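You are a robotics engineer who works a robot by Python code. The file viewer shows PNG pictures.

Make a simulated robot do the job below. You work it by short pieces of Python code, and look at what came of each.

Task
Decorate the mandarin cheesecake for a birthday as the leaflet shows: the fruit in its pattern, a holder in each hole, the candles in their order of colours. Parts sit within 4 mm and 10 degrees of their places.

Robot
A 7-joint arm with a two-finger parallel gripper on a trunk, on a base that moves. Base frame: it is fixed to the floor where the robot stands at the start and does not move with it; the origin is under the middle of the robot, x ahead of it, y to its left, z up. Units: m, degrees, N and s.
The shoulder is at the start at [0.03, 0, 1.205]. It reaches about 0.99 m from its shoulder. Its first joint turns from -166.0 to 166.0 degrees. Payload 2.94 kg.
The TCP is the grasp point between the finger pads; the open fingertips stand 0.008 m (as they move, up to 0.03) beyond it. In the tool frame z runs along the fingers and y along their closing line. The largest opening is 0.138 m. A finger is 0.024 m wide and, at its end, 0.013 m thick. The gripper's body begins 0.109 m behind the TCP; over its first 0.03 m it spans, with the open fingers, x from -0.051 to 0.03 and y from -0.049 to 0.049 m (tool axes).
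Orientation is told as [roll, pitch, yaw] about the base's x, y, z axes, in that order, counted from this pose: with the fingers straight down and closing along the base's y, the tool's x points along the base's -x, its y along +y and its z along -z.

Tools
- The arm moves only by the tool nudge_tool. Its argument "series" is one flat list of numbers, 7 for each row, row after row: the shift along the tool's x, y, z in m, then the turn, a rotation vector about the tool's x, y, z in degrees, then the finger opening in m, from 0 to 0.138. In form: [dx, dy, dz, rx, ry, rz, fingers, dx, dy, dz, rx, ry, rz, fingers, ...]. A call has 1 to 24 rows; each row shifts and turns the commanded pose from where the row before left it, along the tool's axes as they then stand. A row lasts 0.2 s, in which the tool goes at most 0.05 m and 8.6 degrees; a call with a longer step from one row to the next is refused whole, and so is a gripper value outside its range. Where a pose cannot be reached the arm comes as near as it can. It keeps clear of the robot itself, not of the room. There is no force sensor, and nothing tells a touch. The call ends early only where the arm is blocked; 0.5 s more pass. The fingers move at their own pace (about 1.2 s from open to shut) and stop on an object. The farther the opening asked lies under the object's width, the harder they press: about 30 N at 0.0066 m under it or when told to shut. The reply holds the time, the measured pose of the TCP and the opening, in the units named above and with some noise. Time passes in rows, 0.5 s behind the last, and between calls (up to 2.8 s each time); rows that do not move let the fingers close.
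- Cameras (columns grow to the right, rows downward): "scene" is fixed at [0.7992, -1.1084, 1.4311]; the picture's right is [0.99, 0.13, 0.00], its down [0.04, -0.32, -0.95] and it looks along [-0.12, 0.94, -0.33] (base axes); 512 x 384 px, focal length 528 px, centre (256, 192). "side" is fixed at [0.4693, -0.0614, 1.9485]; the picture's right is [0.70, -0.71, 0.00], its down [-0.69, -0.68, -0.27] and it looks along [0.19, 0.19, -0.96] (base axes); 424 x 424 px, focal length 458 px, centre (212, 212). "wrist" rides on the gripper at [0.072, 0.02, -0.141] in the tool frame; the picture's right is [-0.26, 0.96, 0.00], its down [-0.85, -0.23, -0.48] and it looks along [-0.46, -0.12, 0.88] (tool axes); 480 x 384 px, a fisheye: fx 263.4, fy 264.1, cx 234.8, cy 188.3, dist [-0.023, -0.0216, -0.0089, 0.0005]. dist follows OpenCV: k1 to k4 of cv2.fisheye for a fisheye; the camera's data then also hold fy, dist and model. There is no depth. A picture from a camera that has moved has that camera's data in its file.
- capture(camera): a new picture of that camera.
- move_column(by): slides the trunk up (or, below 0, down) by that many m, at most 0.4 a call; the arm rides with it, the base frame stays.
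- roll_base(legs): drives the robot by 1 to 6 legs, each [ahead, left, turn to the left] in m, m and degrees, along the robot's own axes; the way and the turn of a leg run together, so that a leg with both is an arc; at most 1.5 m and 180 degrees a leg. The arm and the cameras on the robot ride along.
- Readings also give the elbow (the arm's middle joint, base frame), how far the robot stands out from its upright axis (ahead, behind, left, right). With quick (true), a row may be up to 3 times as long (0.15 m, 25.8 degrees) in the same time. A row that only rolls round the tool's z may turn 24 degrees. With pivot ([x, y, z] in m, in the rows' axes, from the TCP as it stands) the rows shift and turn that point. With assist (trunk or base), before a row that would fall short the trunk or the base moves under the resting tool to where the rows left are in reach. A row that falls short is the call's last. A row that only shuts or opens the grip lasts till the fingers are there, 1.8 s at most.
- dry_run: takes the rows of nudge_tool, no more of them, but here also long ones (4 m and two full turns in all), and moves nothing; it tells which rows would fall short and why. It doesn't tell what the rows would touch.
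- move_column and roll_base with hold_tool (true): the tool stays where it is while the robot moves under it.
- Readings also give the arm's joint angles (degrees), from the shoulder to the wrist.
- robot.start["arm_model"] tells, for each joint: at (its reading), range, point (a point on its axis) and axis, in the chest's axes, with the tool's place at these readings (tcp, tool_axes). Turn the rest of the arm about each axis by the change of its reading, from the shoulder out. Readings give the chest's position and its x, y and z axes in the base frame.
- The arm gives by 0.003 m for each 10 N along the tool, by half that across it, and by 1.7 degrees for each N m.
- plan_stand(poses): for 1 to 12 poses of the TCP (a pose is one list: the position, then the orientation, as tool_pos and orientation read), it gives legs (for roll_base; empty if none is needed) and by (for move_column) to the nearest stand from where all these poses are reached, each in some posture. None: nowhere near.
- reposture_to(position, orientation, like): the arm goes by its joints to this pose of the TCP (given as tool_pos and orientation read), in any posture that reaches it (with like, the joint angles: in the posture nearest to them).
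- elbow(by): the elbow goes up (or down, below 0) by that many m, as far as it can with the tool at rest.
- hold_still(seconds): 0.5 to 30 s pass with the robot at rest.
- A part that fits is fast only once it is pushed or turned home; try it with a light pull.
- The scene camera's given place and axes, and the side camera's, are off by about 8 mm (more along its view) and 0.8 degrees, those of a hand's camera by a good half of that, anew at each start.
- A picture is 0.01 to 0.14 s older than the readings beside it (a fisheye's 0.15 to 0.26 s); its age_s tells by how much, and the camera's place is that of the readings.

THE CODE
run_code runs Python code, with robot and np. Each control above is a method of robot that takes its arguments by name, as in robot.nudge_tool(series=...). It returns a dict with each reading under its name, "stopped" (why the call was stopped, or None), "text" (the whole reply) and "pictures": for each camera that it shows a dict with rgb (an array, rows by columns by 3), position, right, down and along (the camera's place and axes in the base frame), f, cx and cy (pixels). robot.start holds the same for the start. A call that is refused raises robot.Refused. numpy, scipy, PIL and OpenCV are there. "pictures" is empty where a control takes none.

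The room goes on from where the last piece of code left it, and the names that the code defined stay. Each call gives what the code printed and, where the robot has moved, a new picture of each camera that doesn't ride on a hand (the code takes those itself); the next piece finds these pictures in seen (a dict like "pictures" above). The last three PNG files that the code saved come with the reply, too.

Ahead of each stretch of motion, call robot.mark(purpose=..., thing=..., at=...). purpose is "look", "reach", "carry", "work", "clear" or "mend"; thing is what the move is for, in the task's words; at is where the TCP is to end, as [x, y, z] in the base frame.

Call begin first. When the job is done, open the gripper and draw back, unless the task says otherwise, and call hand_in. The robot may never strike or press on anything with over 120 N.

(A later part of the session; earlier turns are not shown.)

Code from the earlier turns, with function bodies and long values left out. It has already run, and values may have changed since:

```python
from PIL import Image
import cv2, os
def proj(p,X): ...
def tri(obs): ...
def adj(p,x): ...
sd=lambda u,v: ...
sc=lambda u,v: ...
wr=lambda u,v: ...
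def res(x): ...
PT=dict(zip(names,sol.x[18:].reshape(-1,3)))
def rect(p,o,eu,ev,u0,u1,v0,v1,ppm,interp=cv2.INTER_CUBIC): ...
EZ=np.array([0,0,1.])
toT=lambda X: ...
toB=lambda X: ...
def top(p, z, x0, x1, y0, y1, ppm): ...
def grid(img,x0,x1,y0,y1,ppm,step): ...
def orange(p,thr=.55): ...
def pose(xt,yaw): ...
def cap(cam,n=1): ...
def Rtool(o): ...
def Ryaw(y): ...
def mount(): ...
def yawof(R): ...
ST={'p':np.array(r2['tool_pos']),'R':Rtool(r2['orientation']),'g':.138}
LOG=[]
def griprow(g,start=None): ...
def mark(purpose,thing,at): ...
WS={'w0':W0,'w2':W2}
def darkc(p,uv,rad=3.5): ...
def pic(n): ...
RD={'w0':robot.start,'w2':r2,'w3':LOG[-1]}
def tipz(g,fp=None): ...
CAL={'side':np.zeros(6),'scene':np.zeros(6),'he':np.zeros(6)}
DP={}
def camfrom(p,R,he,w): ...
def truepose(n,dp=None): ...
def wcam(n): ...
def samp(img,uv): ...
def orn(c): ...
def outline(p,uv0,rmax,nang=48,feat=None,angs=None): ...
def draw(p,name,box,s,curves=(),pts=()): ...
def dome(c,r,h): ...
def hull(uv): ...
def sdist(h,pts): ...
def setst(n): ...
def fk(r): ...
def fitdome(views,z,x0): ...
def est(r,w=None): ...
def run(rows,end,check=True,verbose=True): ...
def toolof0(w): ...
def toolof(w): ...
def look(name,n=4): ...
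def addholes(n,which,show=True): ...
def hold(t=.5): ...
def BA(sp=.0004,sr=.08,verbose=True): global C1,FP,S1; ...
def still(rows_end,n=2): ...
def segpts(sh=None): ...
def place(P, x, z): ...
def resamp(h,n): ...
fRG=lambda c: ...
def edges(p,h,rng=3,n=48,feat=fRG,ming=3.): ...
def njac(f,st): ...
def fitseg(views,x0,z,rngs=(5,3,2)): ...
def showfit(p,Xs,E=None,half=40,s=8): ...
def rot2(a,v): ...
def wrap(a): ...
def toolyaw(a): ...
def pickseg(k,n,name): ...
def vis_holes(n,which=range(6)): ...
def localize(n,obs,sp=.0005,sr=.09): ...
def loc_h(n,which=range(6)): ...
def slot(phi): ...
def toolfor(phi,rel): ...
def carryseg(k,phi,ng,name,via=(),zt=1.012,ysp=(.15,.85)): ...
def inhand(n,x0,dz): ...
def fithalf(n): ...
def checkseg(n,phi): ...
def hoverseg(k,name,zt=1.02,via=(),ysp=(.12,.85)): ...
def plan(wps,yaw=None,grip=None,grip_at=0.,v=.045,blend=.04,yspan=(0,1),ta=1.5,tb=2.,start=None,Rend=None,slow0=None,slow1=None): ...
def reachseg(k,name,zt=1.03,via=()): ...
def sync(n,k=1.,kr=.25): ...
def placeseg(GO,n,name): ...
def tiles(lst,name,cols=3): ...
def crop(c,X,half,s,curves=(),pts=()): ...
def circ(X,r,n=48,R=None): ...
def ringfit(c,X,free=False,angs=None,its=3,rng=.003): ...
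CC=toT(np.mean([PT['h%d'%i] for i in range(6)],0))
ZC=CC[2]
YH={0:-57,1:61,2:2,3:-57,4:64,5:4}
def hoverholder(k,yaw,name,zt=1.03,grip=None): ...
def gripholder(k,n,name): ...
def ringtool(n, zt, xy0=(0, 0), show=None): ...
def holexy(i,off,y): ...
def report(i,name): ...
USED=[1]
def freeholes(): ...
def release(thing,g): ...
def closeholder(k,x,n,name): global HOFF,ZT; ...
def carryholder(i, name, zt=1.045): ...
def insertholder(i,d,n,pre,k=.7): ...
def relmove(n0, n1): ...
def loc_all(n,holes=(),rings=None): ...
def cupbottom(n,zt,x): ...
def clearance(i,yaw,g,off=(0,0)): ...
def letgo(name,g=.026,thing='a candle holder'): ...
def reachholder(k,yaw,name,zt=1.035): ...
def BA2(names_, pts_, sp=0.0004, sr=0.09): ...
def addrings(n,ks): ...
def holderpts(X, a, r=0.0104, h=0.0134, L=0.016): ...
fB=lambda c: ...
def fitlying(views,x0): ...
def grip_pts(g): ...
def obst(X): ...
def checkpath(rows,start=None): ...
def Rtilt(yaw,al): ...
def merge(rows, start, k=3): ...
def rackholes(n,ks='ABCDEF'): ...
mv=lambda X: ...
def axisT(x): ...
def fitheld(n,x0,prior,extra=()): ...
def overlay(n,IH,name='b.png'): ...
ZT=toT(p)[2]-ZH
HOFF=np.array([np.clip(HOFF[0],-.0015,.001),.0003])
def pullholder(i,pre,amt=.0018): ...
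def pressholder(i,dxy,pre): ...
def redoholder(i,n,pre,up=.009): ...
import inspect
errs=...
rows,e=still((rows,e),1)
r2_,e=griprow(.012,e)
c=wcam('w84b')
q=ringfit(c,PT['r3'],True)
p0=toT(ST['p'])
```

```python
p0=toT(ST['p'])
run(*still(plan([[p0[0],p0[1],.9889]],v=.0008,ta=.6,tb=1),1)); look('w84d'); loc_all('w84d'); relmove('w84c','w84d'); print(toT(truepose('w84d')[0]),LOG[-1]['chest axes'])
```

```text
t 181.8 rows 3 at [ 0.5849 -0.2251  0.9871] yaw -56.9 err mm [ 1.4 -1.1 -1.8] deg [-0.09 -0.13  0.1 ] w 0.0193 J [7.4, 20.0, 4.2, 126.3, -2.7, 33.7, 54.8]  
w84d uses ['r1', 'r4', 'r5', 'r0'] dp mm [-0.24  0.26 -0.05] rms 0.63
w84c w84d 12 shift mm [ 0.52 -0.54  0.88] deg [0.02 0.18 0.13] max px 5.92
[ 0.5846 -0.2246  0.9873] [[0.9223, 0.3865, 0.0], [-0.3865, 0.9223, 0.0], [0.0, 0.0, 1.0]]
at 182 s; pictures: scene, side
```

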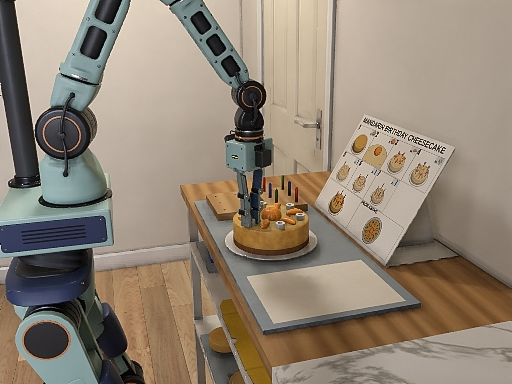

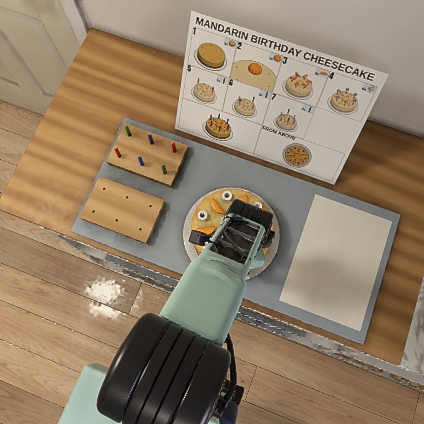

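```python
look('w84e',12); DP['w84e']=DP['w84d'].copy()
def gray(n): return np.clip(WS[n]['rgb'].mean(2),0,255).astype(np.uint8)
def flow(n0,n1,uv,win=15):
    uv=np.array(uv,np.float32).reshape(-1,2); q,st,_=cv2.calcOpticalFlowPyrLK(gray(n0),gray(n1),uv-.5,None,winSize=(win,win),maxLevel=0,criteria=(3,50,1e-4)); return q-(uv-.5)
c=wcam('w84b'); pts=[proj(c,PT['r%d'%i])[0] for i in (3,4,5,0,1)]+[proj(c,toB([CC[0],CC[1],ZC+.015]))[0],(186,190),(173,231),(268,170),(278,208)]
seq=['w79b','w79c','w80b','w80c','w81b','w81c','w83','w84b','w84c','w84d','w84e']
for a,b in zip(seq[:-1],seq[1:]):
    print(a,b,' | '.join('%5.2f %5.2f'%tuple(x) for x in flow(a,b,pts)))
for n in seq:
    x,_=ringtool(n,ZT,HOFF)
Cn=adj(cap('scene',8),CAL['scene']); c=wcam('w84e')
tiles([crop(wcam(n),PT['r3'],25,8) for n in ['w81b','w84b','w84e']]+[crop(Cn,PT['h3']+EZ*.01,16,12,[(proj(Cn,circ(PT['h3'],.0105)),(0,255,0)),(proj(Cn,circ(PT['r3'],.0105)),(255,0,0))])],'a.png',2)
```

```text
w79b w79c  0.09 -0.03 |  0.31  0.50 | -0.98  0.56 | -1.06 -0.11 | -0.82 -0.58 | -1.03  0.06 |  0.07 -0.02 |  0.13  0.02 | -0.05  0.02 | -0.05 -0.01
w79c w80b -0.02  0.03 |  0.30  0.12 |  1.25  0.05 |  1.15  0.81 |  0.89  1.07 |  0.70  1.08 | -0.06 -0.03 | -0.13  0.02 | -0.00 -0.01 | -0.04  0.02
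w80b w80c -0.08 -0.01 | -0.09 -0.06 | -0.97 -0.04 | -0.99 -0.76 | -0.70 -1.07 |  0.38 -2.07 | -0.03  0.04 |  0.02  0.02 |  0.07  0.01 |  0.08  0.00
w80c w81b  0.10  0.05 | -0.22 -0.26 |  0.81 -0.38 |  1.07  0.41 |  0.76  0.96 |  5.89 -38.51 |  0.11  0.01 |  0.02 -0.01 | -0.12 -0.00 | -0.13 -0.03
w81b w81c  0.08 -0.08 | -0.93 -0.71 | -0.60 -0.79 | -0.14 -0.61 | -0.24 -0.37 | -0.56 -0.85 |  0.02 -0.02 |  0.05 -0.00 | -0.06 -0.02 |  0.04  0.01
w81c w83  0.53  0.35 |  0.75  0.10 |  0.83  0.20 |  0.37  0.32 |  0.24  0.40 | 64.75 -2.95 | -5.29  0.93 | -6.05  0.55 |  6.10 -1.74 |  0.79  3.87
w83 w84b  0.27 -0.09 |  0.23 -0.40 |  0.24 -0.38 |  0.32 -0.25 |  0.20 -0.26 | -0.05  0.71 |  5.01 -0.88 |  5.76 -0.46 | -5.57  1.66 | -6.80  1.66
w84b w84c  0.41 -0.02 | -1.01 -0.16 | -0.72 -0.16 | -0.34 -0.13 | -0.31  0.07 |  6.03 -35.73 |  0.37 -0.11 |  0.31 -0.06 | -0.28 -0.01 | -0.26 -0.01
w84c w84d -0.63 -0.01 | -0.00  0.29 | -0.73 -0.10 | -0.96 -0.45 | -0.74 -0.66 | 58.83 -68.87 | -0.40  0.08 | -0.27  0.08 |  0.48  0.08 |  0.26  0.16
w84d w84e  0.39 -0.02 | -0.19 -0.11 | -0.20 -0.08 |  0.05 -0.06 |  0.04  0.01 |  5.35 -38.34 |  0.23 -0.04 |  0.16  0.00 | -0.28 -0.04 | -0.14 -0.08
w79b ring in tool mm [-0.16  0.16] radii [10.57  5.7 ] rms 0.21
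w79c ring in tool mm [-0.14  0.14] radii [10.58  5.69] rms 0.20
w80b ring in tool mm [-0.16  0.09] radii [10.56  5.69] rms 0.19
w80c ring in tool mm [-0.2   0.15] radii [10.54  5.73] rms 0.21
w81b ring in tool mm [-0.11  0.12] radii [10.61  5.65] rms 0.21
w81c ring in tool mm [-0.18  0.08] radii [10.58  5.75] rms 0.19
w83 ring in tool mm [-0.39  0.29] radii [10.87  5.58] rms 0.21
w84b ring in tool mm [-0.39  0.09] radii [10.63  5.68] rms 0.28
w84c ring in tool mm [-0.38  0.09] radii [10.62  5.67] rms 0.27
w84d ring in tool mm [-0.36  0.05] radii [10.64  5.69] rms 0.22
w84e ring in tool mm [-0.34  0.07] radii [10.64  5.69] rms 0.23
at 182 s; pictures: a.png
```

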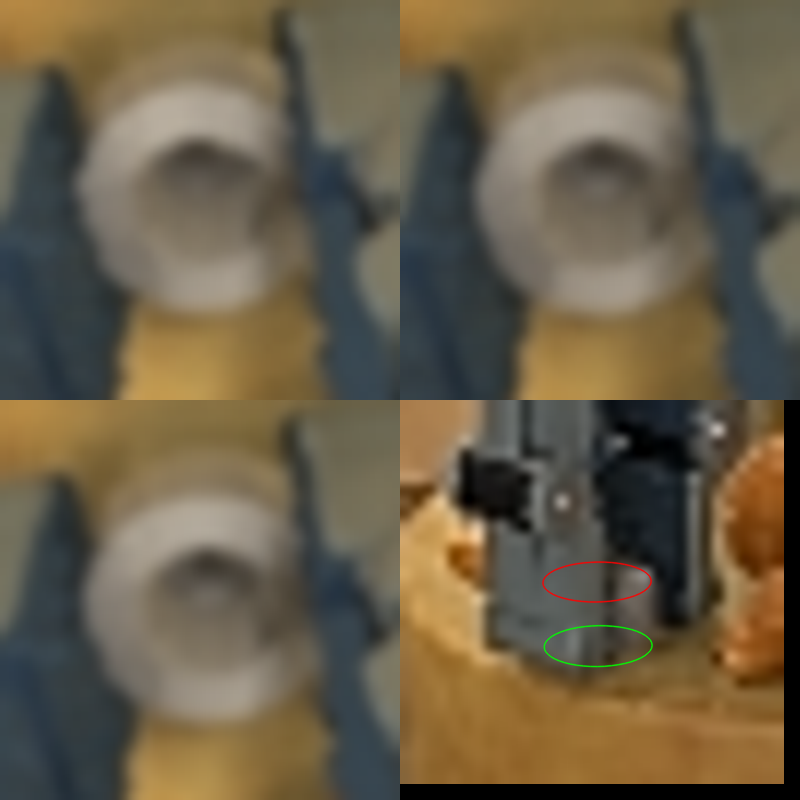

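```python
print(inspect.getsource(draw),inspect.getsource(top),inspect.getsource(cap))
# leaflet rectified from the best stored views
L0,L1,L2,L3=[PT[k] for k in('l0','l1','l2','l3')]
def rectleaf(c,u0,u1,v0,v1,W=600,H=600):
    u,v=np.meshgrid(np.linspace(u0,u1,W),np.linspace(v0,v1,H)); u=u[...,None]; v=v[...,None]
    X=(L2*(1-u)+L3*u)*(1-v)+(L0*(1-u)+L1*u)*v; uv=proj(c,X.reshape(-1,3)).reshape(H,W,2).astype(np.float32)
    return np.clip(cv2.remap(np.asarray(c['rgb'],np.float32),uv[...,0]-.5,uv[...,1]-.5,cv2.INTER_CUBIC),0,255).astype(np.uint8)
Sn=adj(cap('side',16),CAL['side'])
Image.fromarray(rectleaf(Sn,0,1,0,1,1260,900)).save('a.png')
ims=[crop(wcam(n),toB([.605,-.008,.92]),28,8) for n in ['w36','w46','w51','w56','w62','w67']]
tiles(ims,'b.png',3)
ims=[]
for n in ['w84e','w83','w78','w76']:
    c=wcam(n)
    for k in (1,5,0):
        try: ims.append(crop(c,PT['h%d'%k]+EZ*.007,22,8,[(proj(c,circ(PT['h%d'%k],.0105)),(0,255,0))]))
        except Exception as e: pass
tiles(ims[:9],'c.png',3)
```

```text
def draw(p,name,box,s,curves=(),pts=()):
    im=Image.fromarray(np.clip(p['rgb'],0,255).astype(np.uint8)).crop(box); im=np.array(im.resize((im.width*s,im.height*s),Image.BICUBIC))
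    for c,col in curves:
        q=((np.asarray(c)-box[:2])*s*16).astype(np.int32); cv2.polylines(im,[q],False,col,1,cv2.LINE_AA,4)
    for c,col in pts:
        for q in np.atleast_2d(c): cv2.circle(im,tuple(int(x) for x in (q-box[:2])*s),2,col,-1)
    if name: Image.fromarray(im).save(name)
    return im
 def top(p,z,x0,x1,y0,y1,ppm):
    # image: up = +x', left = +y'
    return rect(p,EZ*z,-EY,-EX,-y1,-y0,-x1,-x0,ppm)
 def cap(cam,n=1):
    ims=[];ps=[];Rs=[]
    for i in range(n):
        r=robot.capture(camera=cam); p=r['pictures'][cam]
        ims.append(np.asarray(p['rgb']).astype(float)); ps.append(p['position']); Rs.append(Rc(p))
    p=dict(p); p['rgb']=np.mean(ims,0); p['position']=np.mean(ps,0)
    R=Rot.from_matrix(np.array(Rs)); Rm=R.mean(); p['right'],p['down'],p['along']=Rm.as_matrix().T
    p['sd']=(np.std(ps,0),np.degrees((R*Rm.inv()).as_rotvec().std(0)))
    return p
at 182 s; pictures: a.png, b.png, c.png
```

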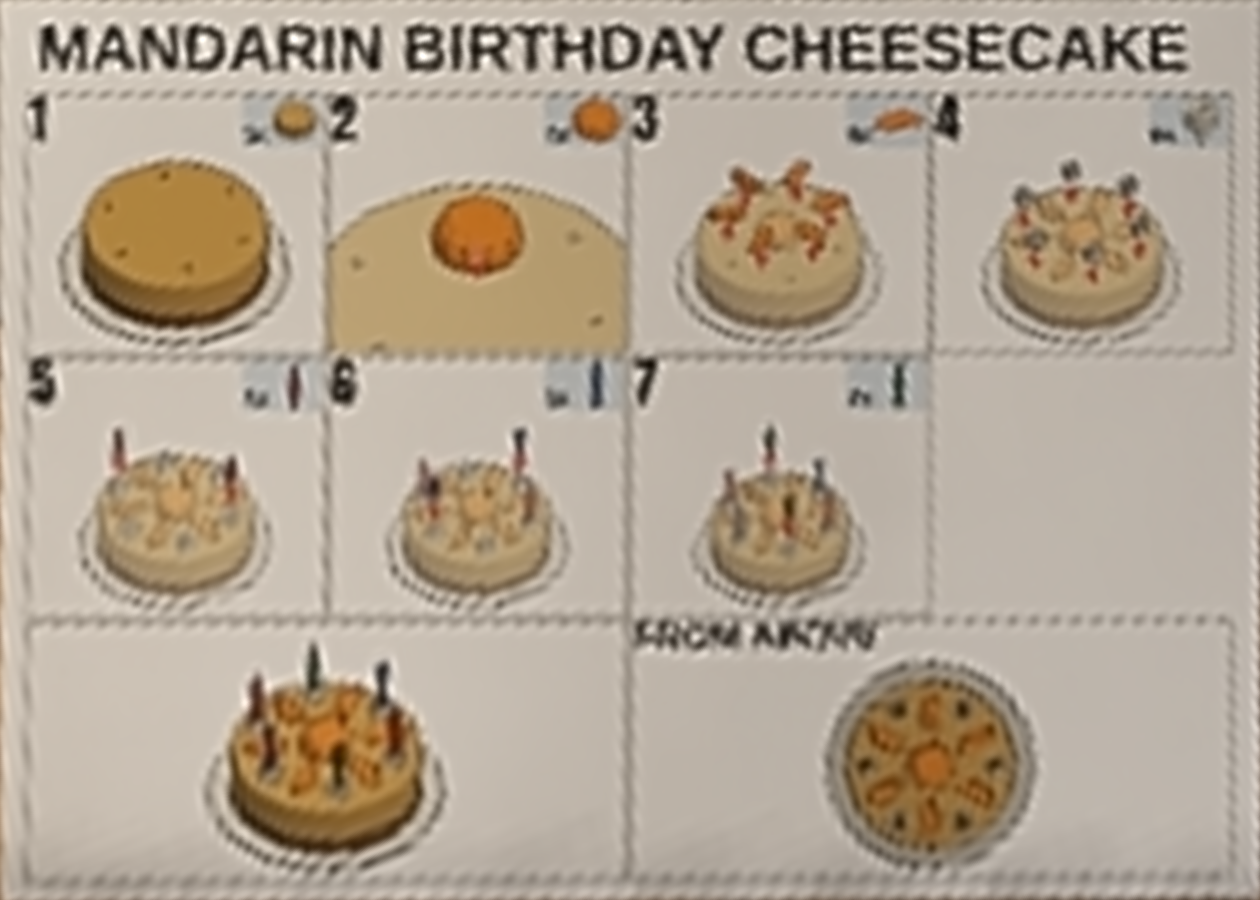

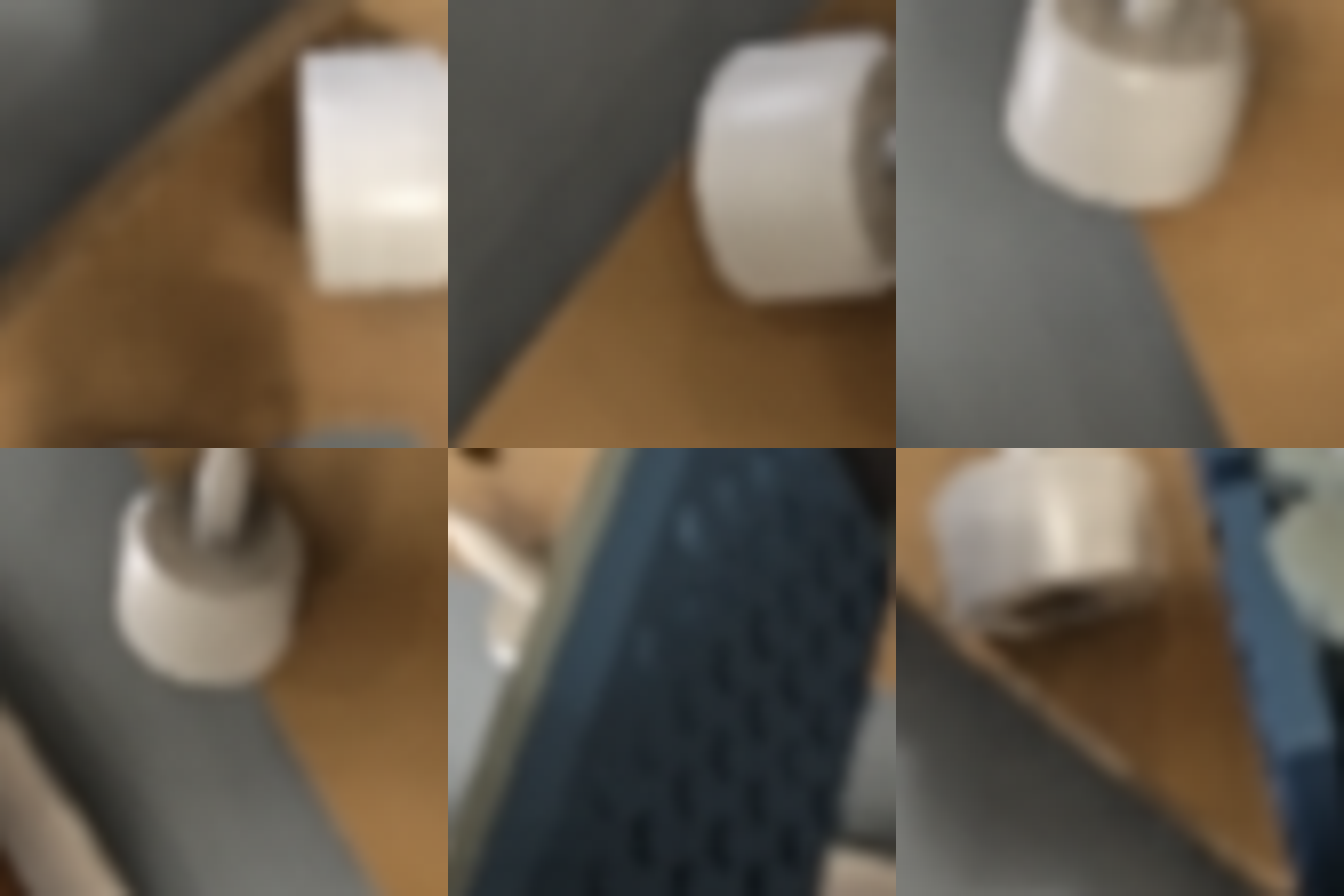

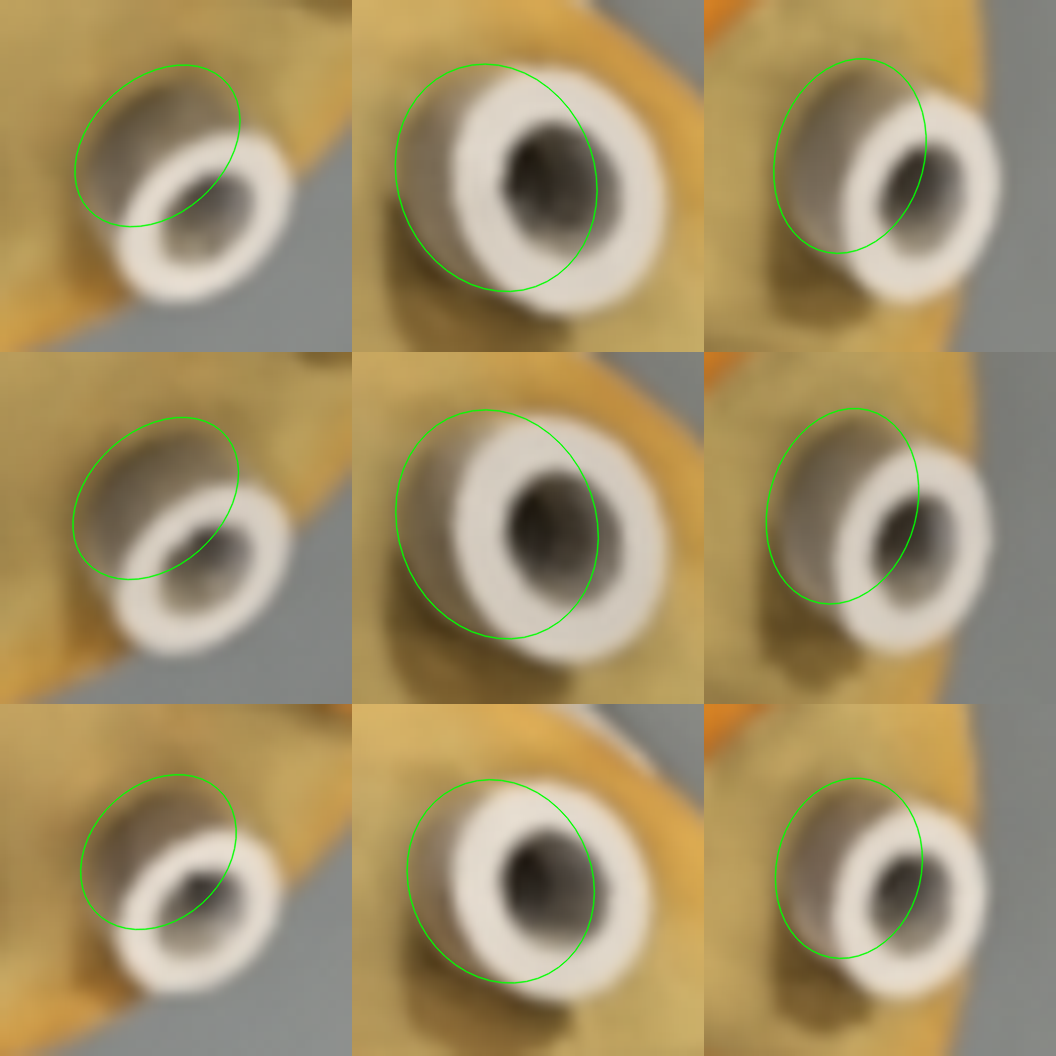

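```python
ims=[crop(wcam(n),toB([.605,.004,.92]),40,8) for n in ['w36','w37','w46','w51','w56','w67']]
tiles(ims,'b.png',3)
Cn=adj(cap('scene',16),CAL['scene'])
tiles([crop(Cn,PT['h%d'%k]+EZ*.007,12,25,[(proj(Cn,circ(PT['h%d'%k],.0105)),(0,255,0)),(proj(Cn,circ(PT['r%d'%k],.0105)),(255,0,0))] if s else []) for s in (0,1) for k in (2,1,3)],'a.png',3)
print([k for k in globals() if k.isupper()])
```

```text
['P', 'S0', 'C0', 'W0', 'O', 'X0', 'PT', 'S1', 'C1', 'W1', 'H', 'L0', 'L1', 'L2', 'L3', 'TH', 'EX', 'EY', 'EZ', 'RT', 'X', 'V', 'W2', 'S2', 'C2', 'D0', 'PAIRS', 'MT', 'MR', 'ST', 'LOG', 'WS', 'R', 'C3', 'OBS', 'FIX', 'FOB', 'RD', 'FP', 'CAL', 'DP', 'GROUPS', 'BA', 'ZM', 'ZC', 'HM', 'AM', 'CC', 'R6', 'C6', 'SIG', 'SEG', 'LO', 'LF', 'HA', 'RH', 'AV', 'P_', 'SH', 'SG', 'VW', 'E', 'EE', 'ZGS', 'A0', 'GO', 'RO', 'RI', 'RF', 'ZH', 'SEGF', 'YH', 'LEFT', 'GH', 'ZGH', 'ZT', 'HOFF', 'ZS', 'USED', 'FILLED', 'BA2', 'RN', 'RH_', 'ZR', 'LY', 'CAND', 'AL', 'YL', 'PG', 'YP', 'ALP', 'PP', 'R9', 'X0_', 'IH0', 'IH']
at 182 s; pictures: b.png, a.png
```

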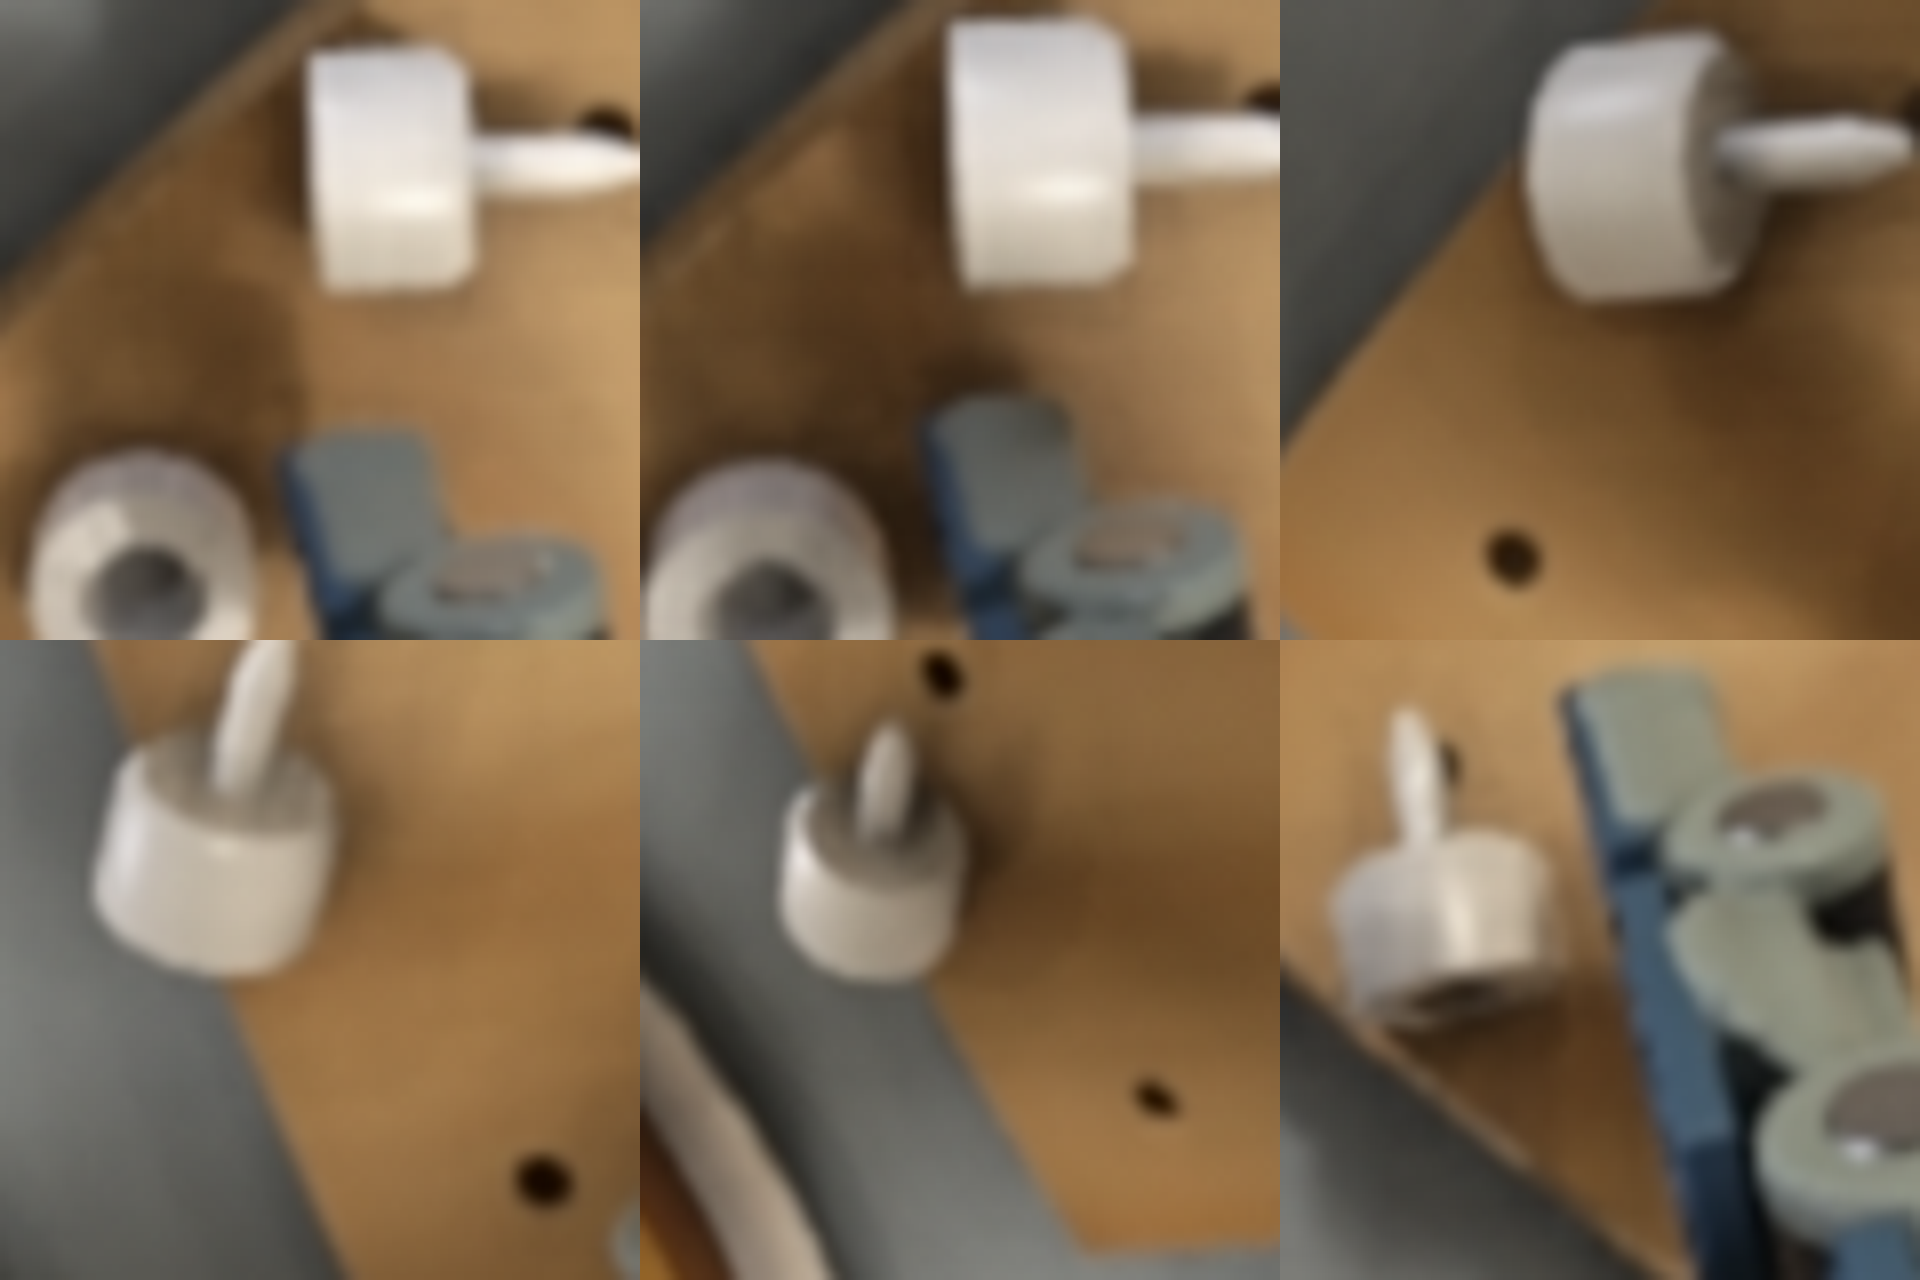

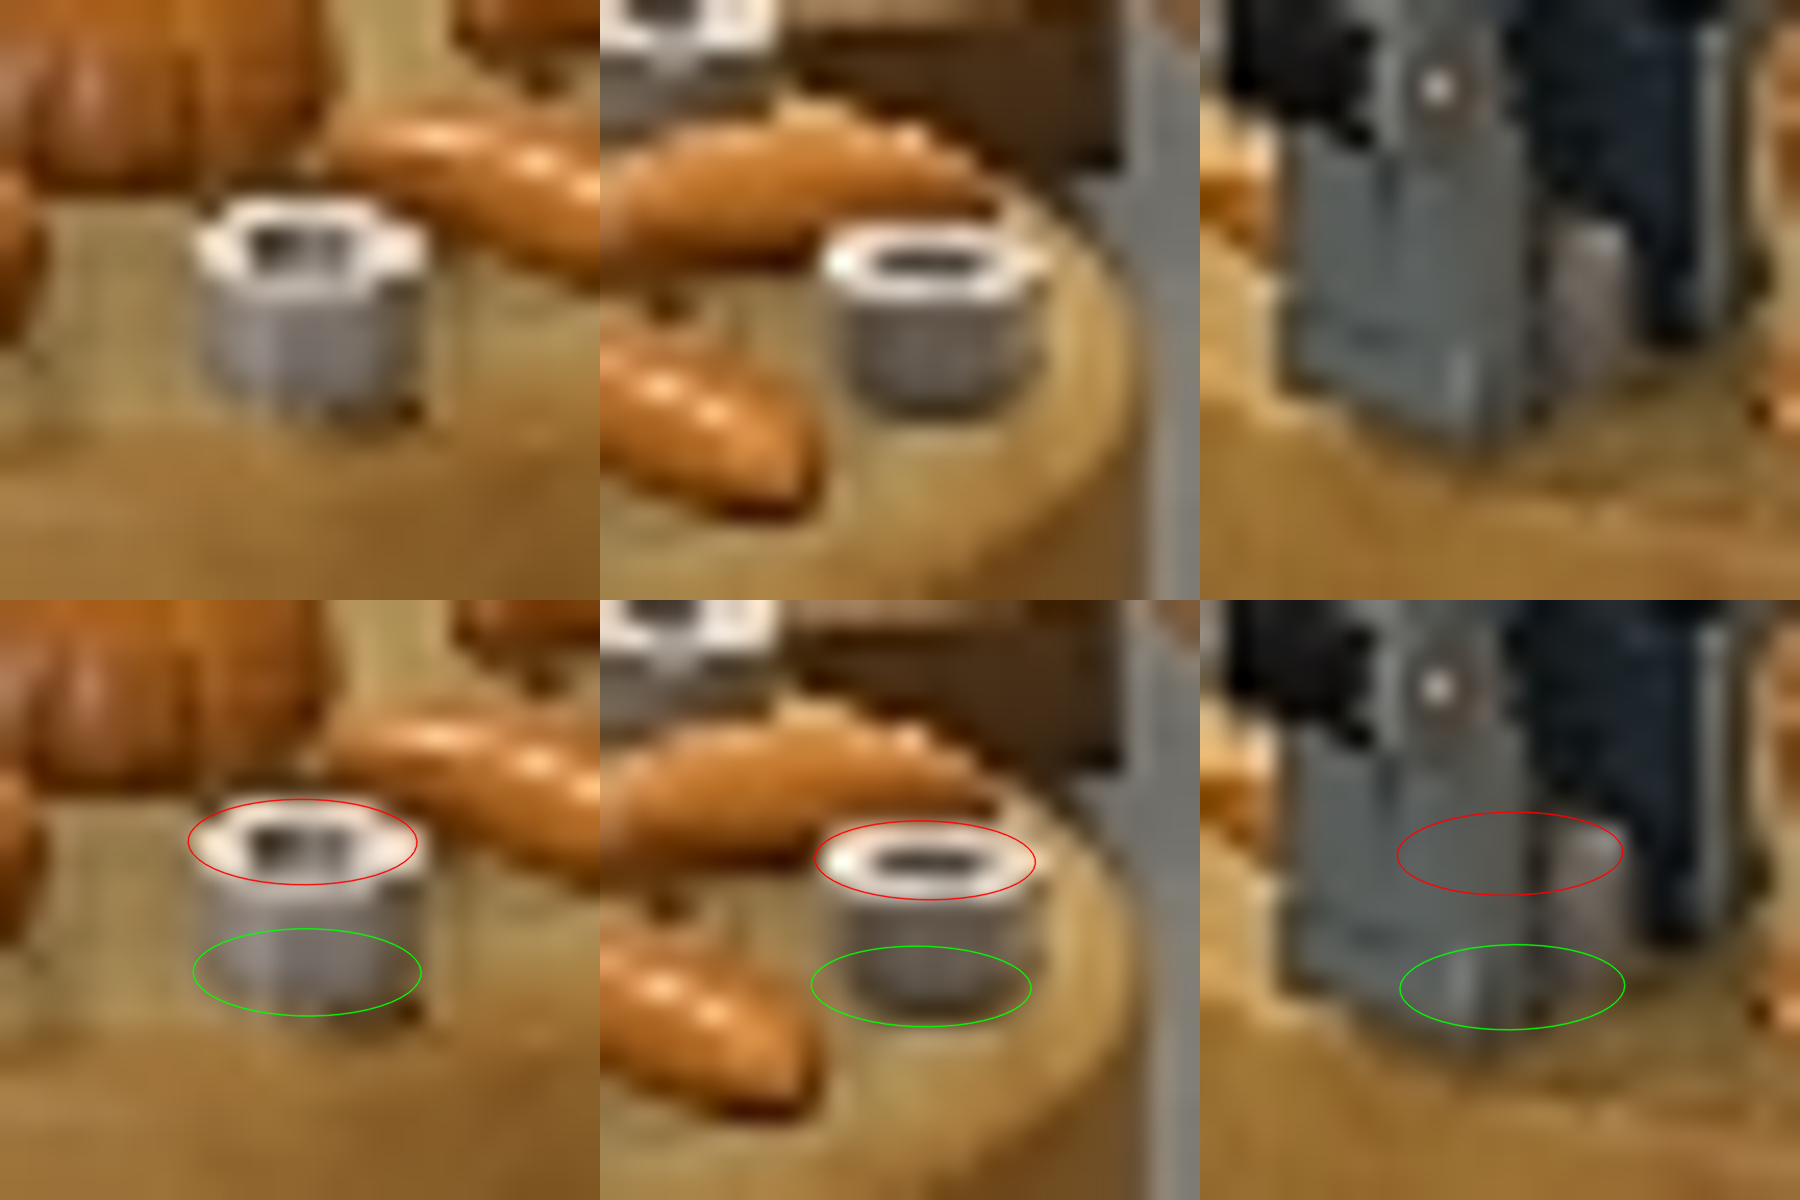

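```python
p0=toT(ST['p']); mark('mend','a candle holder',[p0[0],p0[1],.987])
run(*still(plan([[p0[0],p0[1],p0[2]+.003]],v=.002,ta=.6,tb=1),1)); look('w84f'); loc_all('w84f'); relmove('w84e','w84f'); print(toT(truepose('w84f')[0]),LOG[-1]['chest axes']); x,_=ringtool('w84f',ZT,HOFF)
```

```text
t 182.7 rows 4 at [ 0.5842 -0.2241  0.9894] yaw -56.9 err mm [ 0.7 -0.1 -2.5] deg [-0.07 -0.14  0.11] w 0.0193 J [7.4, 19.6, 4.3, 126.3, -2.6, 34.1, 54.8]  
w84f uses ['r1', 'r5', 'r0'] dp mm [ 0.37 -0.76  0.47] rms 0.61
w84e w84f 12 shift mm [ 0.04 -0.16  2.62] deg [0.02 0.02 0.03] max px 2.24
[ 0.5847 -0.2246  0.9898] [[0.9223, 0.3865, 0.0], [-0.3865, 0.9223, 0.0], [0.0, 0.0, 1.0]]
w84f ring in tool mm [-0.32  0.05] radii [10.72  5.67] rms 0.20
at 183 s; pictures: scene, side
```

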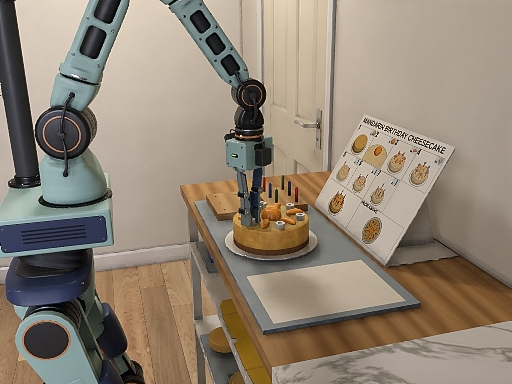

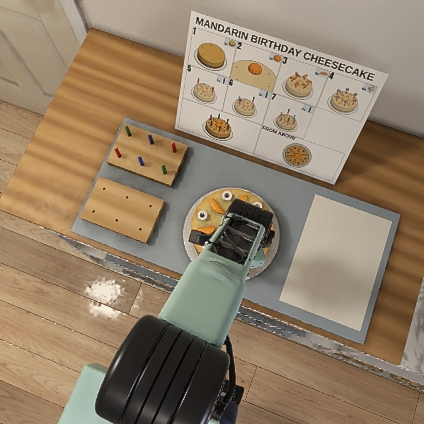

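```python
if 3 in USED: USED.remove(3)
x,_=ringtool('w84f',ZT,HOFF); ZT3=ZT-.0008   # gripped 0.8 mm lower this time
p,R=truepose('w84f'); x,_=ringtool('w84f',ZT3,HOFF); print(x)
sync('w84f',.6,.3); p0=toT(ST['p']); tgt=toT(PT['h3']-R@np.r_[x,0]); print(p0,tgt)
ZT_old=ZT; ZT=ZT3
mark('mend','a candle holder',[tgt[0],tgt[1],ZC+.013+ZT]); zc=ZC+ZT+.030
rows,e=plan([[p0[0],p0[1],zc+.022]],v=.012,ta=1,tb=1.5,slow0=(.012,.006)); r2_,e=plan([[tgt[0],tgt[1],zc+.003]],v=.008,ta=1,tb=1.5,start=e)
run(*still((rows+r2_,e),2)); look('w85'); loc_all('w85',[3]); d=report(3,'w85')
```

```text
w84f ring in tool mm [-0.32  0.05] radii [10.72  5.67] rms 0.20
w84f ring in tool mm [0.07 0.17] radii [10.68  5.64] rms 0.20
[0.0001 0.0002]
[ 0.5842 -0.2243  0.9907] [ 0.5839 -0.2243  0.9544]
t 185.2 rows 12 at [ 0.5851 -0.2251  1.0055] yaw -57.0 err mm [ 1.2 -0.8 -0.4] deg [0.04 0.3  0.02] w 0.0193 J [7.5, 17.7, 4.2, 125.4, -2.0, 37.3, 54.2]  
w85 uses ['r1', 'r5', 'r0'] dp mm [0.06 0.17 0.23] rms 0.47
w85 ring in tool mm [0.09 0.01] radii [10.7   5.63] rms 0.19
spike tip to hole mm [-0.24  0.65 -2.99] tilt [-0.32  0.07]
at 185 s; pictures: scene, side, b.png, a.png
```

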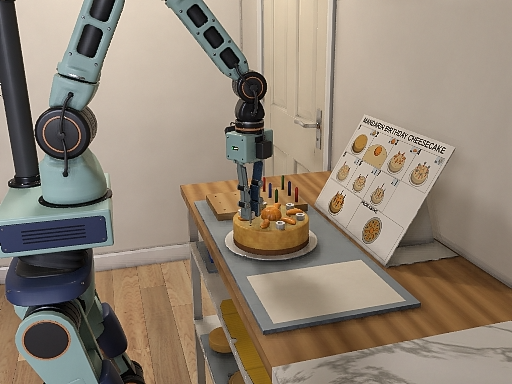

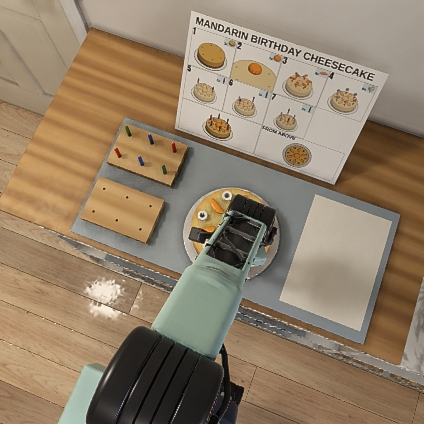

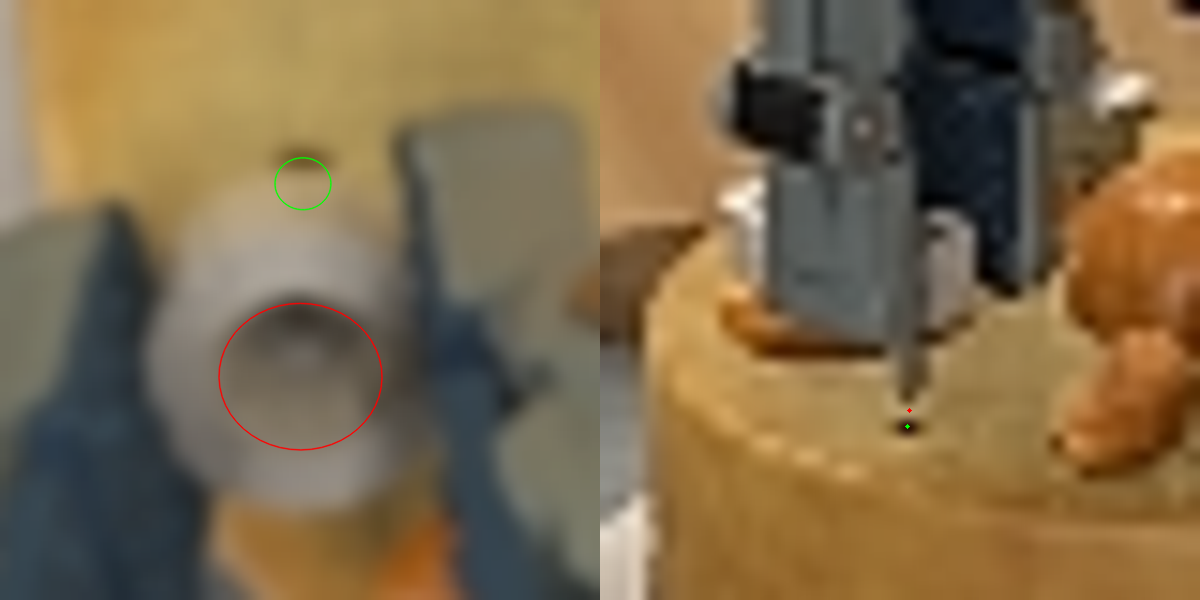

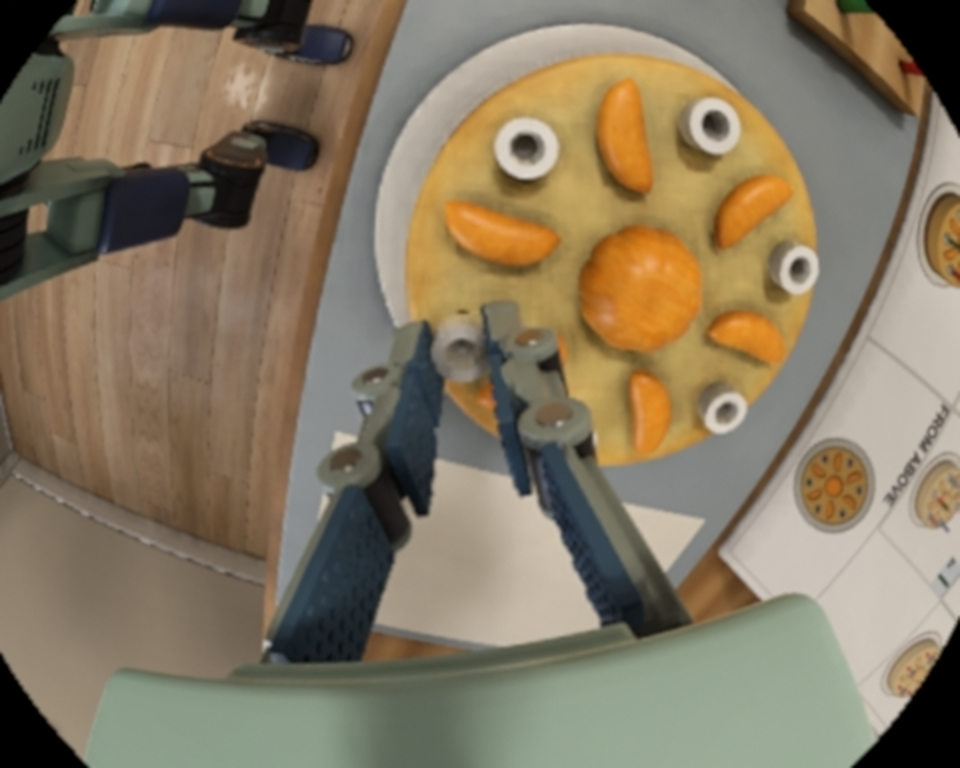

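```python
p0=toT(ST['p']); ZS=ZC+.013+ZT; dxy=[-.0002,.0005]
mark('work','a candle holder',[p0[0],p0[1],ZS])
run(*still(plan([[p0[0]+dxy[0],p0[1]+dxy[1],p0[2]-.004],[p0[0]+dxy[0],p0[1]+dxy[1],ZS-.011]],yaw=YH[3],v=.0045,ta=1,tb=1,blend=.001),2))
look('w86b'); loc_all('w86b'); d=report(3,'w86b'); z0=toT(truepose('w86b')[0])[2]; print('above seat mm %.2f'%((z0-ZS)*1e3),toT(truepose('w86b')[0]),LOG[-1]['chest axes'],LOG[-1]['chest position'])
c=wcam('w86b'); pts=[proj(c,PT['r%d'%i])[0] for i in (3,4,5,0,1)]
for a in ('w81b','w84b'): print(a,' | '.join('%5.2f %5.2f'%tuple(x) for x in flow(a,'w86b',pts))); relmove(a,'w86b')
```

```text
t 187.3 rows 10 at [ 0.5846 -0.2237  0.9864] yaw -57.0 err mm [ 0.9  0.1 11.5] deg [ 0.05 -0.22  0.04] w 0.0193 J [7.1, 20.4, 3.9, 126.1, -2.3, 33.5, 54.5]  
w86b uses ['r1', 'r4', 'r5', 'r0'] dp mm [-0.36 -0.64 -0.12] rms 0.50
w86b ring in tool mm [0.03 0.15] radii [10.6   5.69] rms 0.24
spike tip to hole mm [-0.   -0.43 16.53] tilt [0.13 0.04]
above seat mm 0.42 [ 0.5838 -0.2239  0.9863] [[0.9223, 0.3865, 0.0025], [-0.3865, 0.9223, -0.0003], [-0.0024, -0.0007, 1.0]] [0.2387, -0.107, 1.205]
w81b -0.35  0.40 | -0.25  0.31 | -0.01  0.38 | -0.07  0.60 | -0.14  0.63
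w81b w86b 12 shift mm [ 0.66 -0.18 -0.92] deg [0.02 0.12 0.11] max px 2.86
w84b -0.11  0.01 |  0.07  1.26 | -0.40  1.30 | -0.67  1.16 | -0.38  0.89
w84b w86b 12 shift mm [-0.05  0.74 -0.2 ] deg [ 0.13 -0.01  0.06] max px 1.30
at 187 s; pictures: scene, side, b.png, a.png
```

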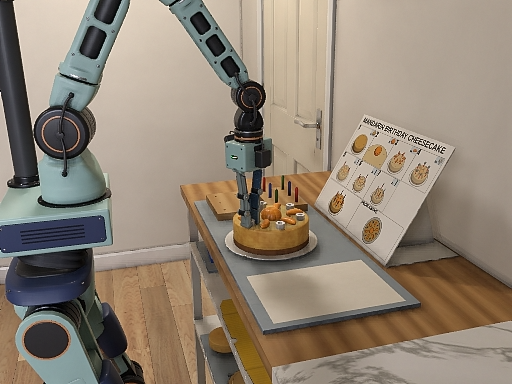

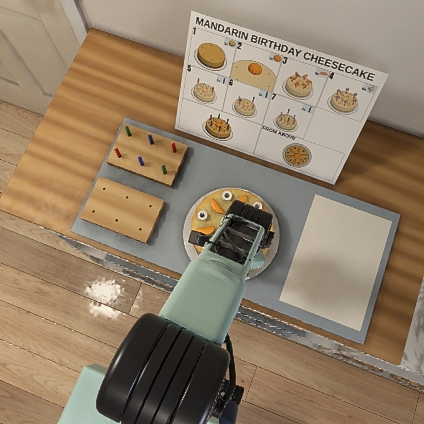

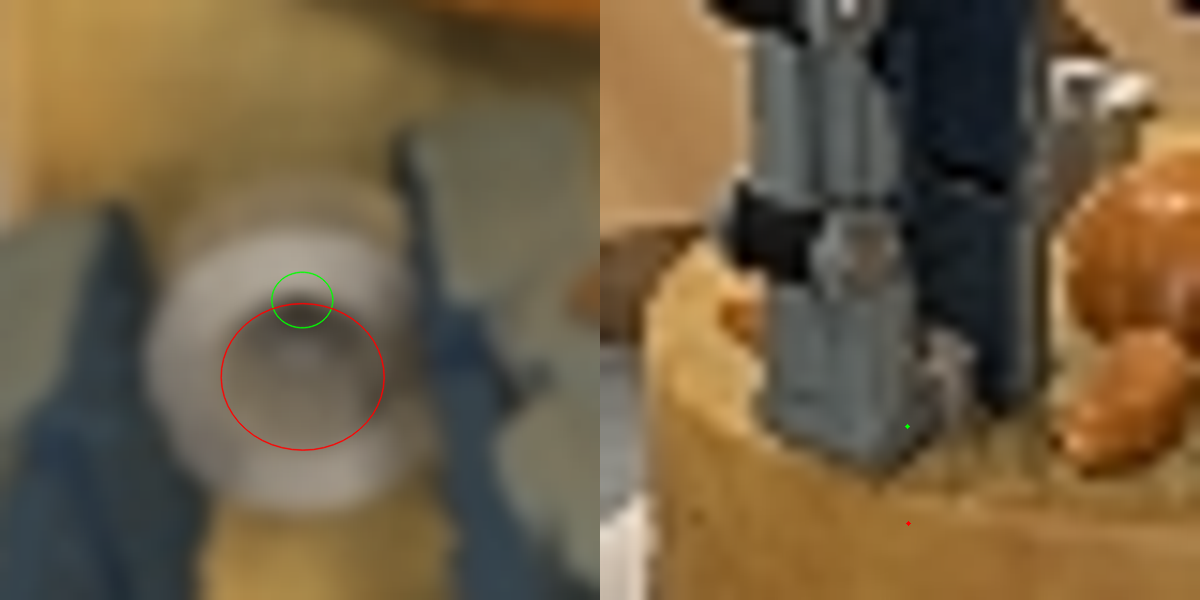

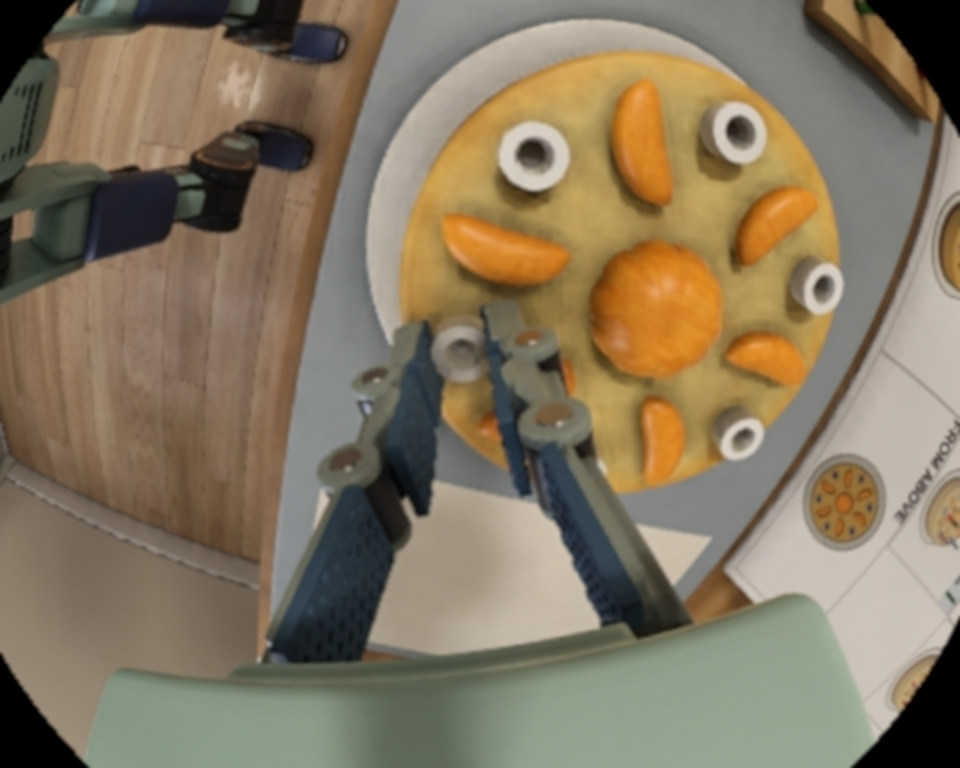

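```python
p0=toT(ST['p']); USED.append(3)
run(*still(plan([[p0[0],p0[1],.9863]],v=.003,ta=1,tb=2),2)); look('w86c',8); loc_all('w86c'); print(toT(truepose('w86c')[0]),LOG[-1]['chest axes'])
c=wcam('w86b'); pts=[proj(c,PT['r%d'%i])[0] for i in (3,4,5,0,1)]+[(186,190),(173,231),(268,170),(278,208)]
def cmpw(a,b): print(a,b,' | '.join('%5.2f %5.2f'%tuple(x) for x in flow(a,b,pts))); return relmove(a,b)
cmpw('w86b','w86c')
```

```text
t 189.0 rows 8 at [ 0.5839 -0.2237  0.987 ] yaw -57.0 err mm [0.1 0.2 0.7] deg [ 0.03  0.19 -0.  ] w 0.0193 J [6.9, 20.0, 3.8, 126.3, -2.3, 34.0, 54.6]  
w86c uses ['r1', 'r5', 'r0'] dp mm [-0.14 -0.2   0.1 ] rms 0.49
[ 0.5838 -0.2239  0.9873] [[0.9223, 0.3865, 0.0], [-0.3865, 0.9223, 0.0001], [0.0001, 0.0, 1.0]]
w86b w86c  0.21 -0.09 | -0.02 -0.10 | -0.42 -0.12 | -0.16 -0.26 | -0.09 -0.42 |  0.11  0.01 |  0.04 -0.00 |  0.01  0.03 | -0.08 -0.03
w86b w86c 12 shift mm [-0.2   0.12  1.42] deg [-0.16  0.25 -0.05] max px 0.79
at 189 s; pictures: scene, side
```

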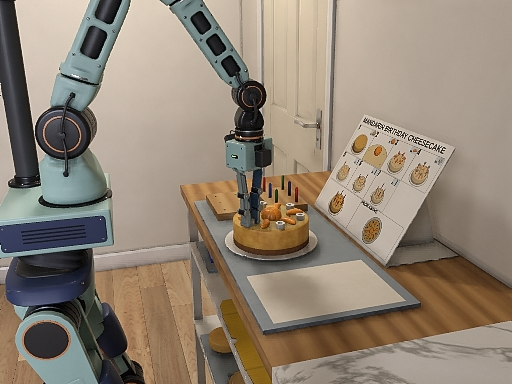

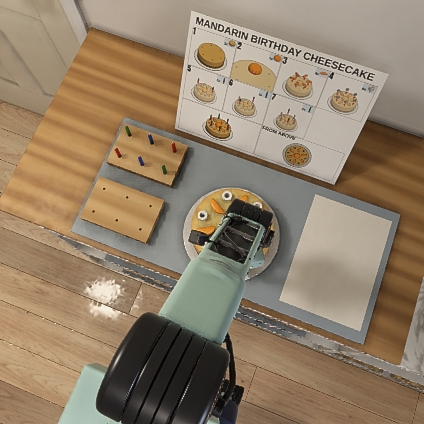

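```python
p0=toT(ST['p'])
run(*still(plan([[p0[0],p0[1],p0[2]+.001]],v=.0008,ta=.6,tb=1),2)); look('w86d',8); loc_all('w86d'); print(toT(truepose('w86d')[0]),LOG[-1]['chest axes'])
cmpw('w86c','w86d'); cmpw('w86b','w86d')
```

```text
t 189.9 rows 4 at [ 0.5846 -0.224   0.9877] yaw -57.0 err mm [ 0.9 -0.2  0.4] deg [ 0.02  0.09 -0.01] w 0.0193 J [7.0, 19.9, 3.8, 126.2, -2.3, 34.0, 54.5]  
w86d uses ['r1', 'r5', 'r0'] dp mm [-0.49  0.01 -0.19] rms 0.61
[ 0.5839 -0.2239  0.9875] [[0.9223, 0.3865, 0.0], [-0.3865, 0.9223, 0.0], [0.0, 0.0, 1.0]]
w86c w86d  0.10 -0.08 | -0.33 -0.14 | -0.30  0.03 | -0.25 -0.17 | -0.18 -0.13 |  0.09 -0.02 |  0.09  0.02 | -0.11 -0.01 | -0.06 -0.00
w86c w86d 12 shift mm [-0.04  0.16  0.45] deg [ 0.01  0.01 -0.03] max px 0.77
w86b w86d  0.32 -0.17 | -0.35 -0.24 | -0.69 -0.09 | -0.42 -0.44 | -0.26 -0.57 |  0.19 -0.02 |  0.11  0.02 | -0.09  0.02 | -0.13 -0.03
w86b w86d 12 shift mm [-0.2   0.26  1.52] deg [-0.09  0.18 -0.09] max px 1.42
at 190 s; pictures: scene, side
```

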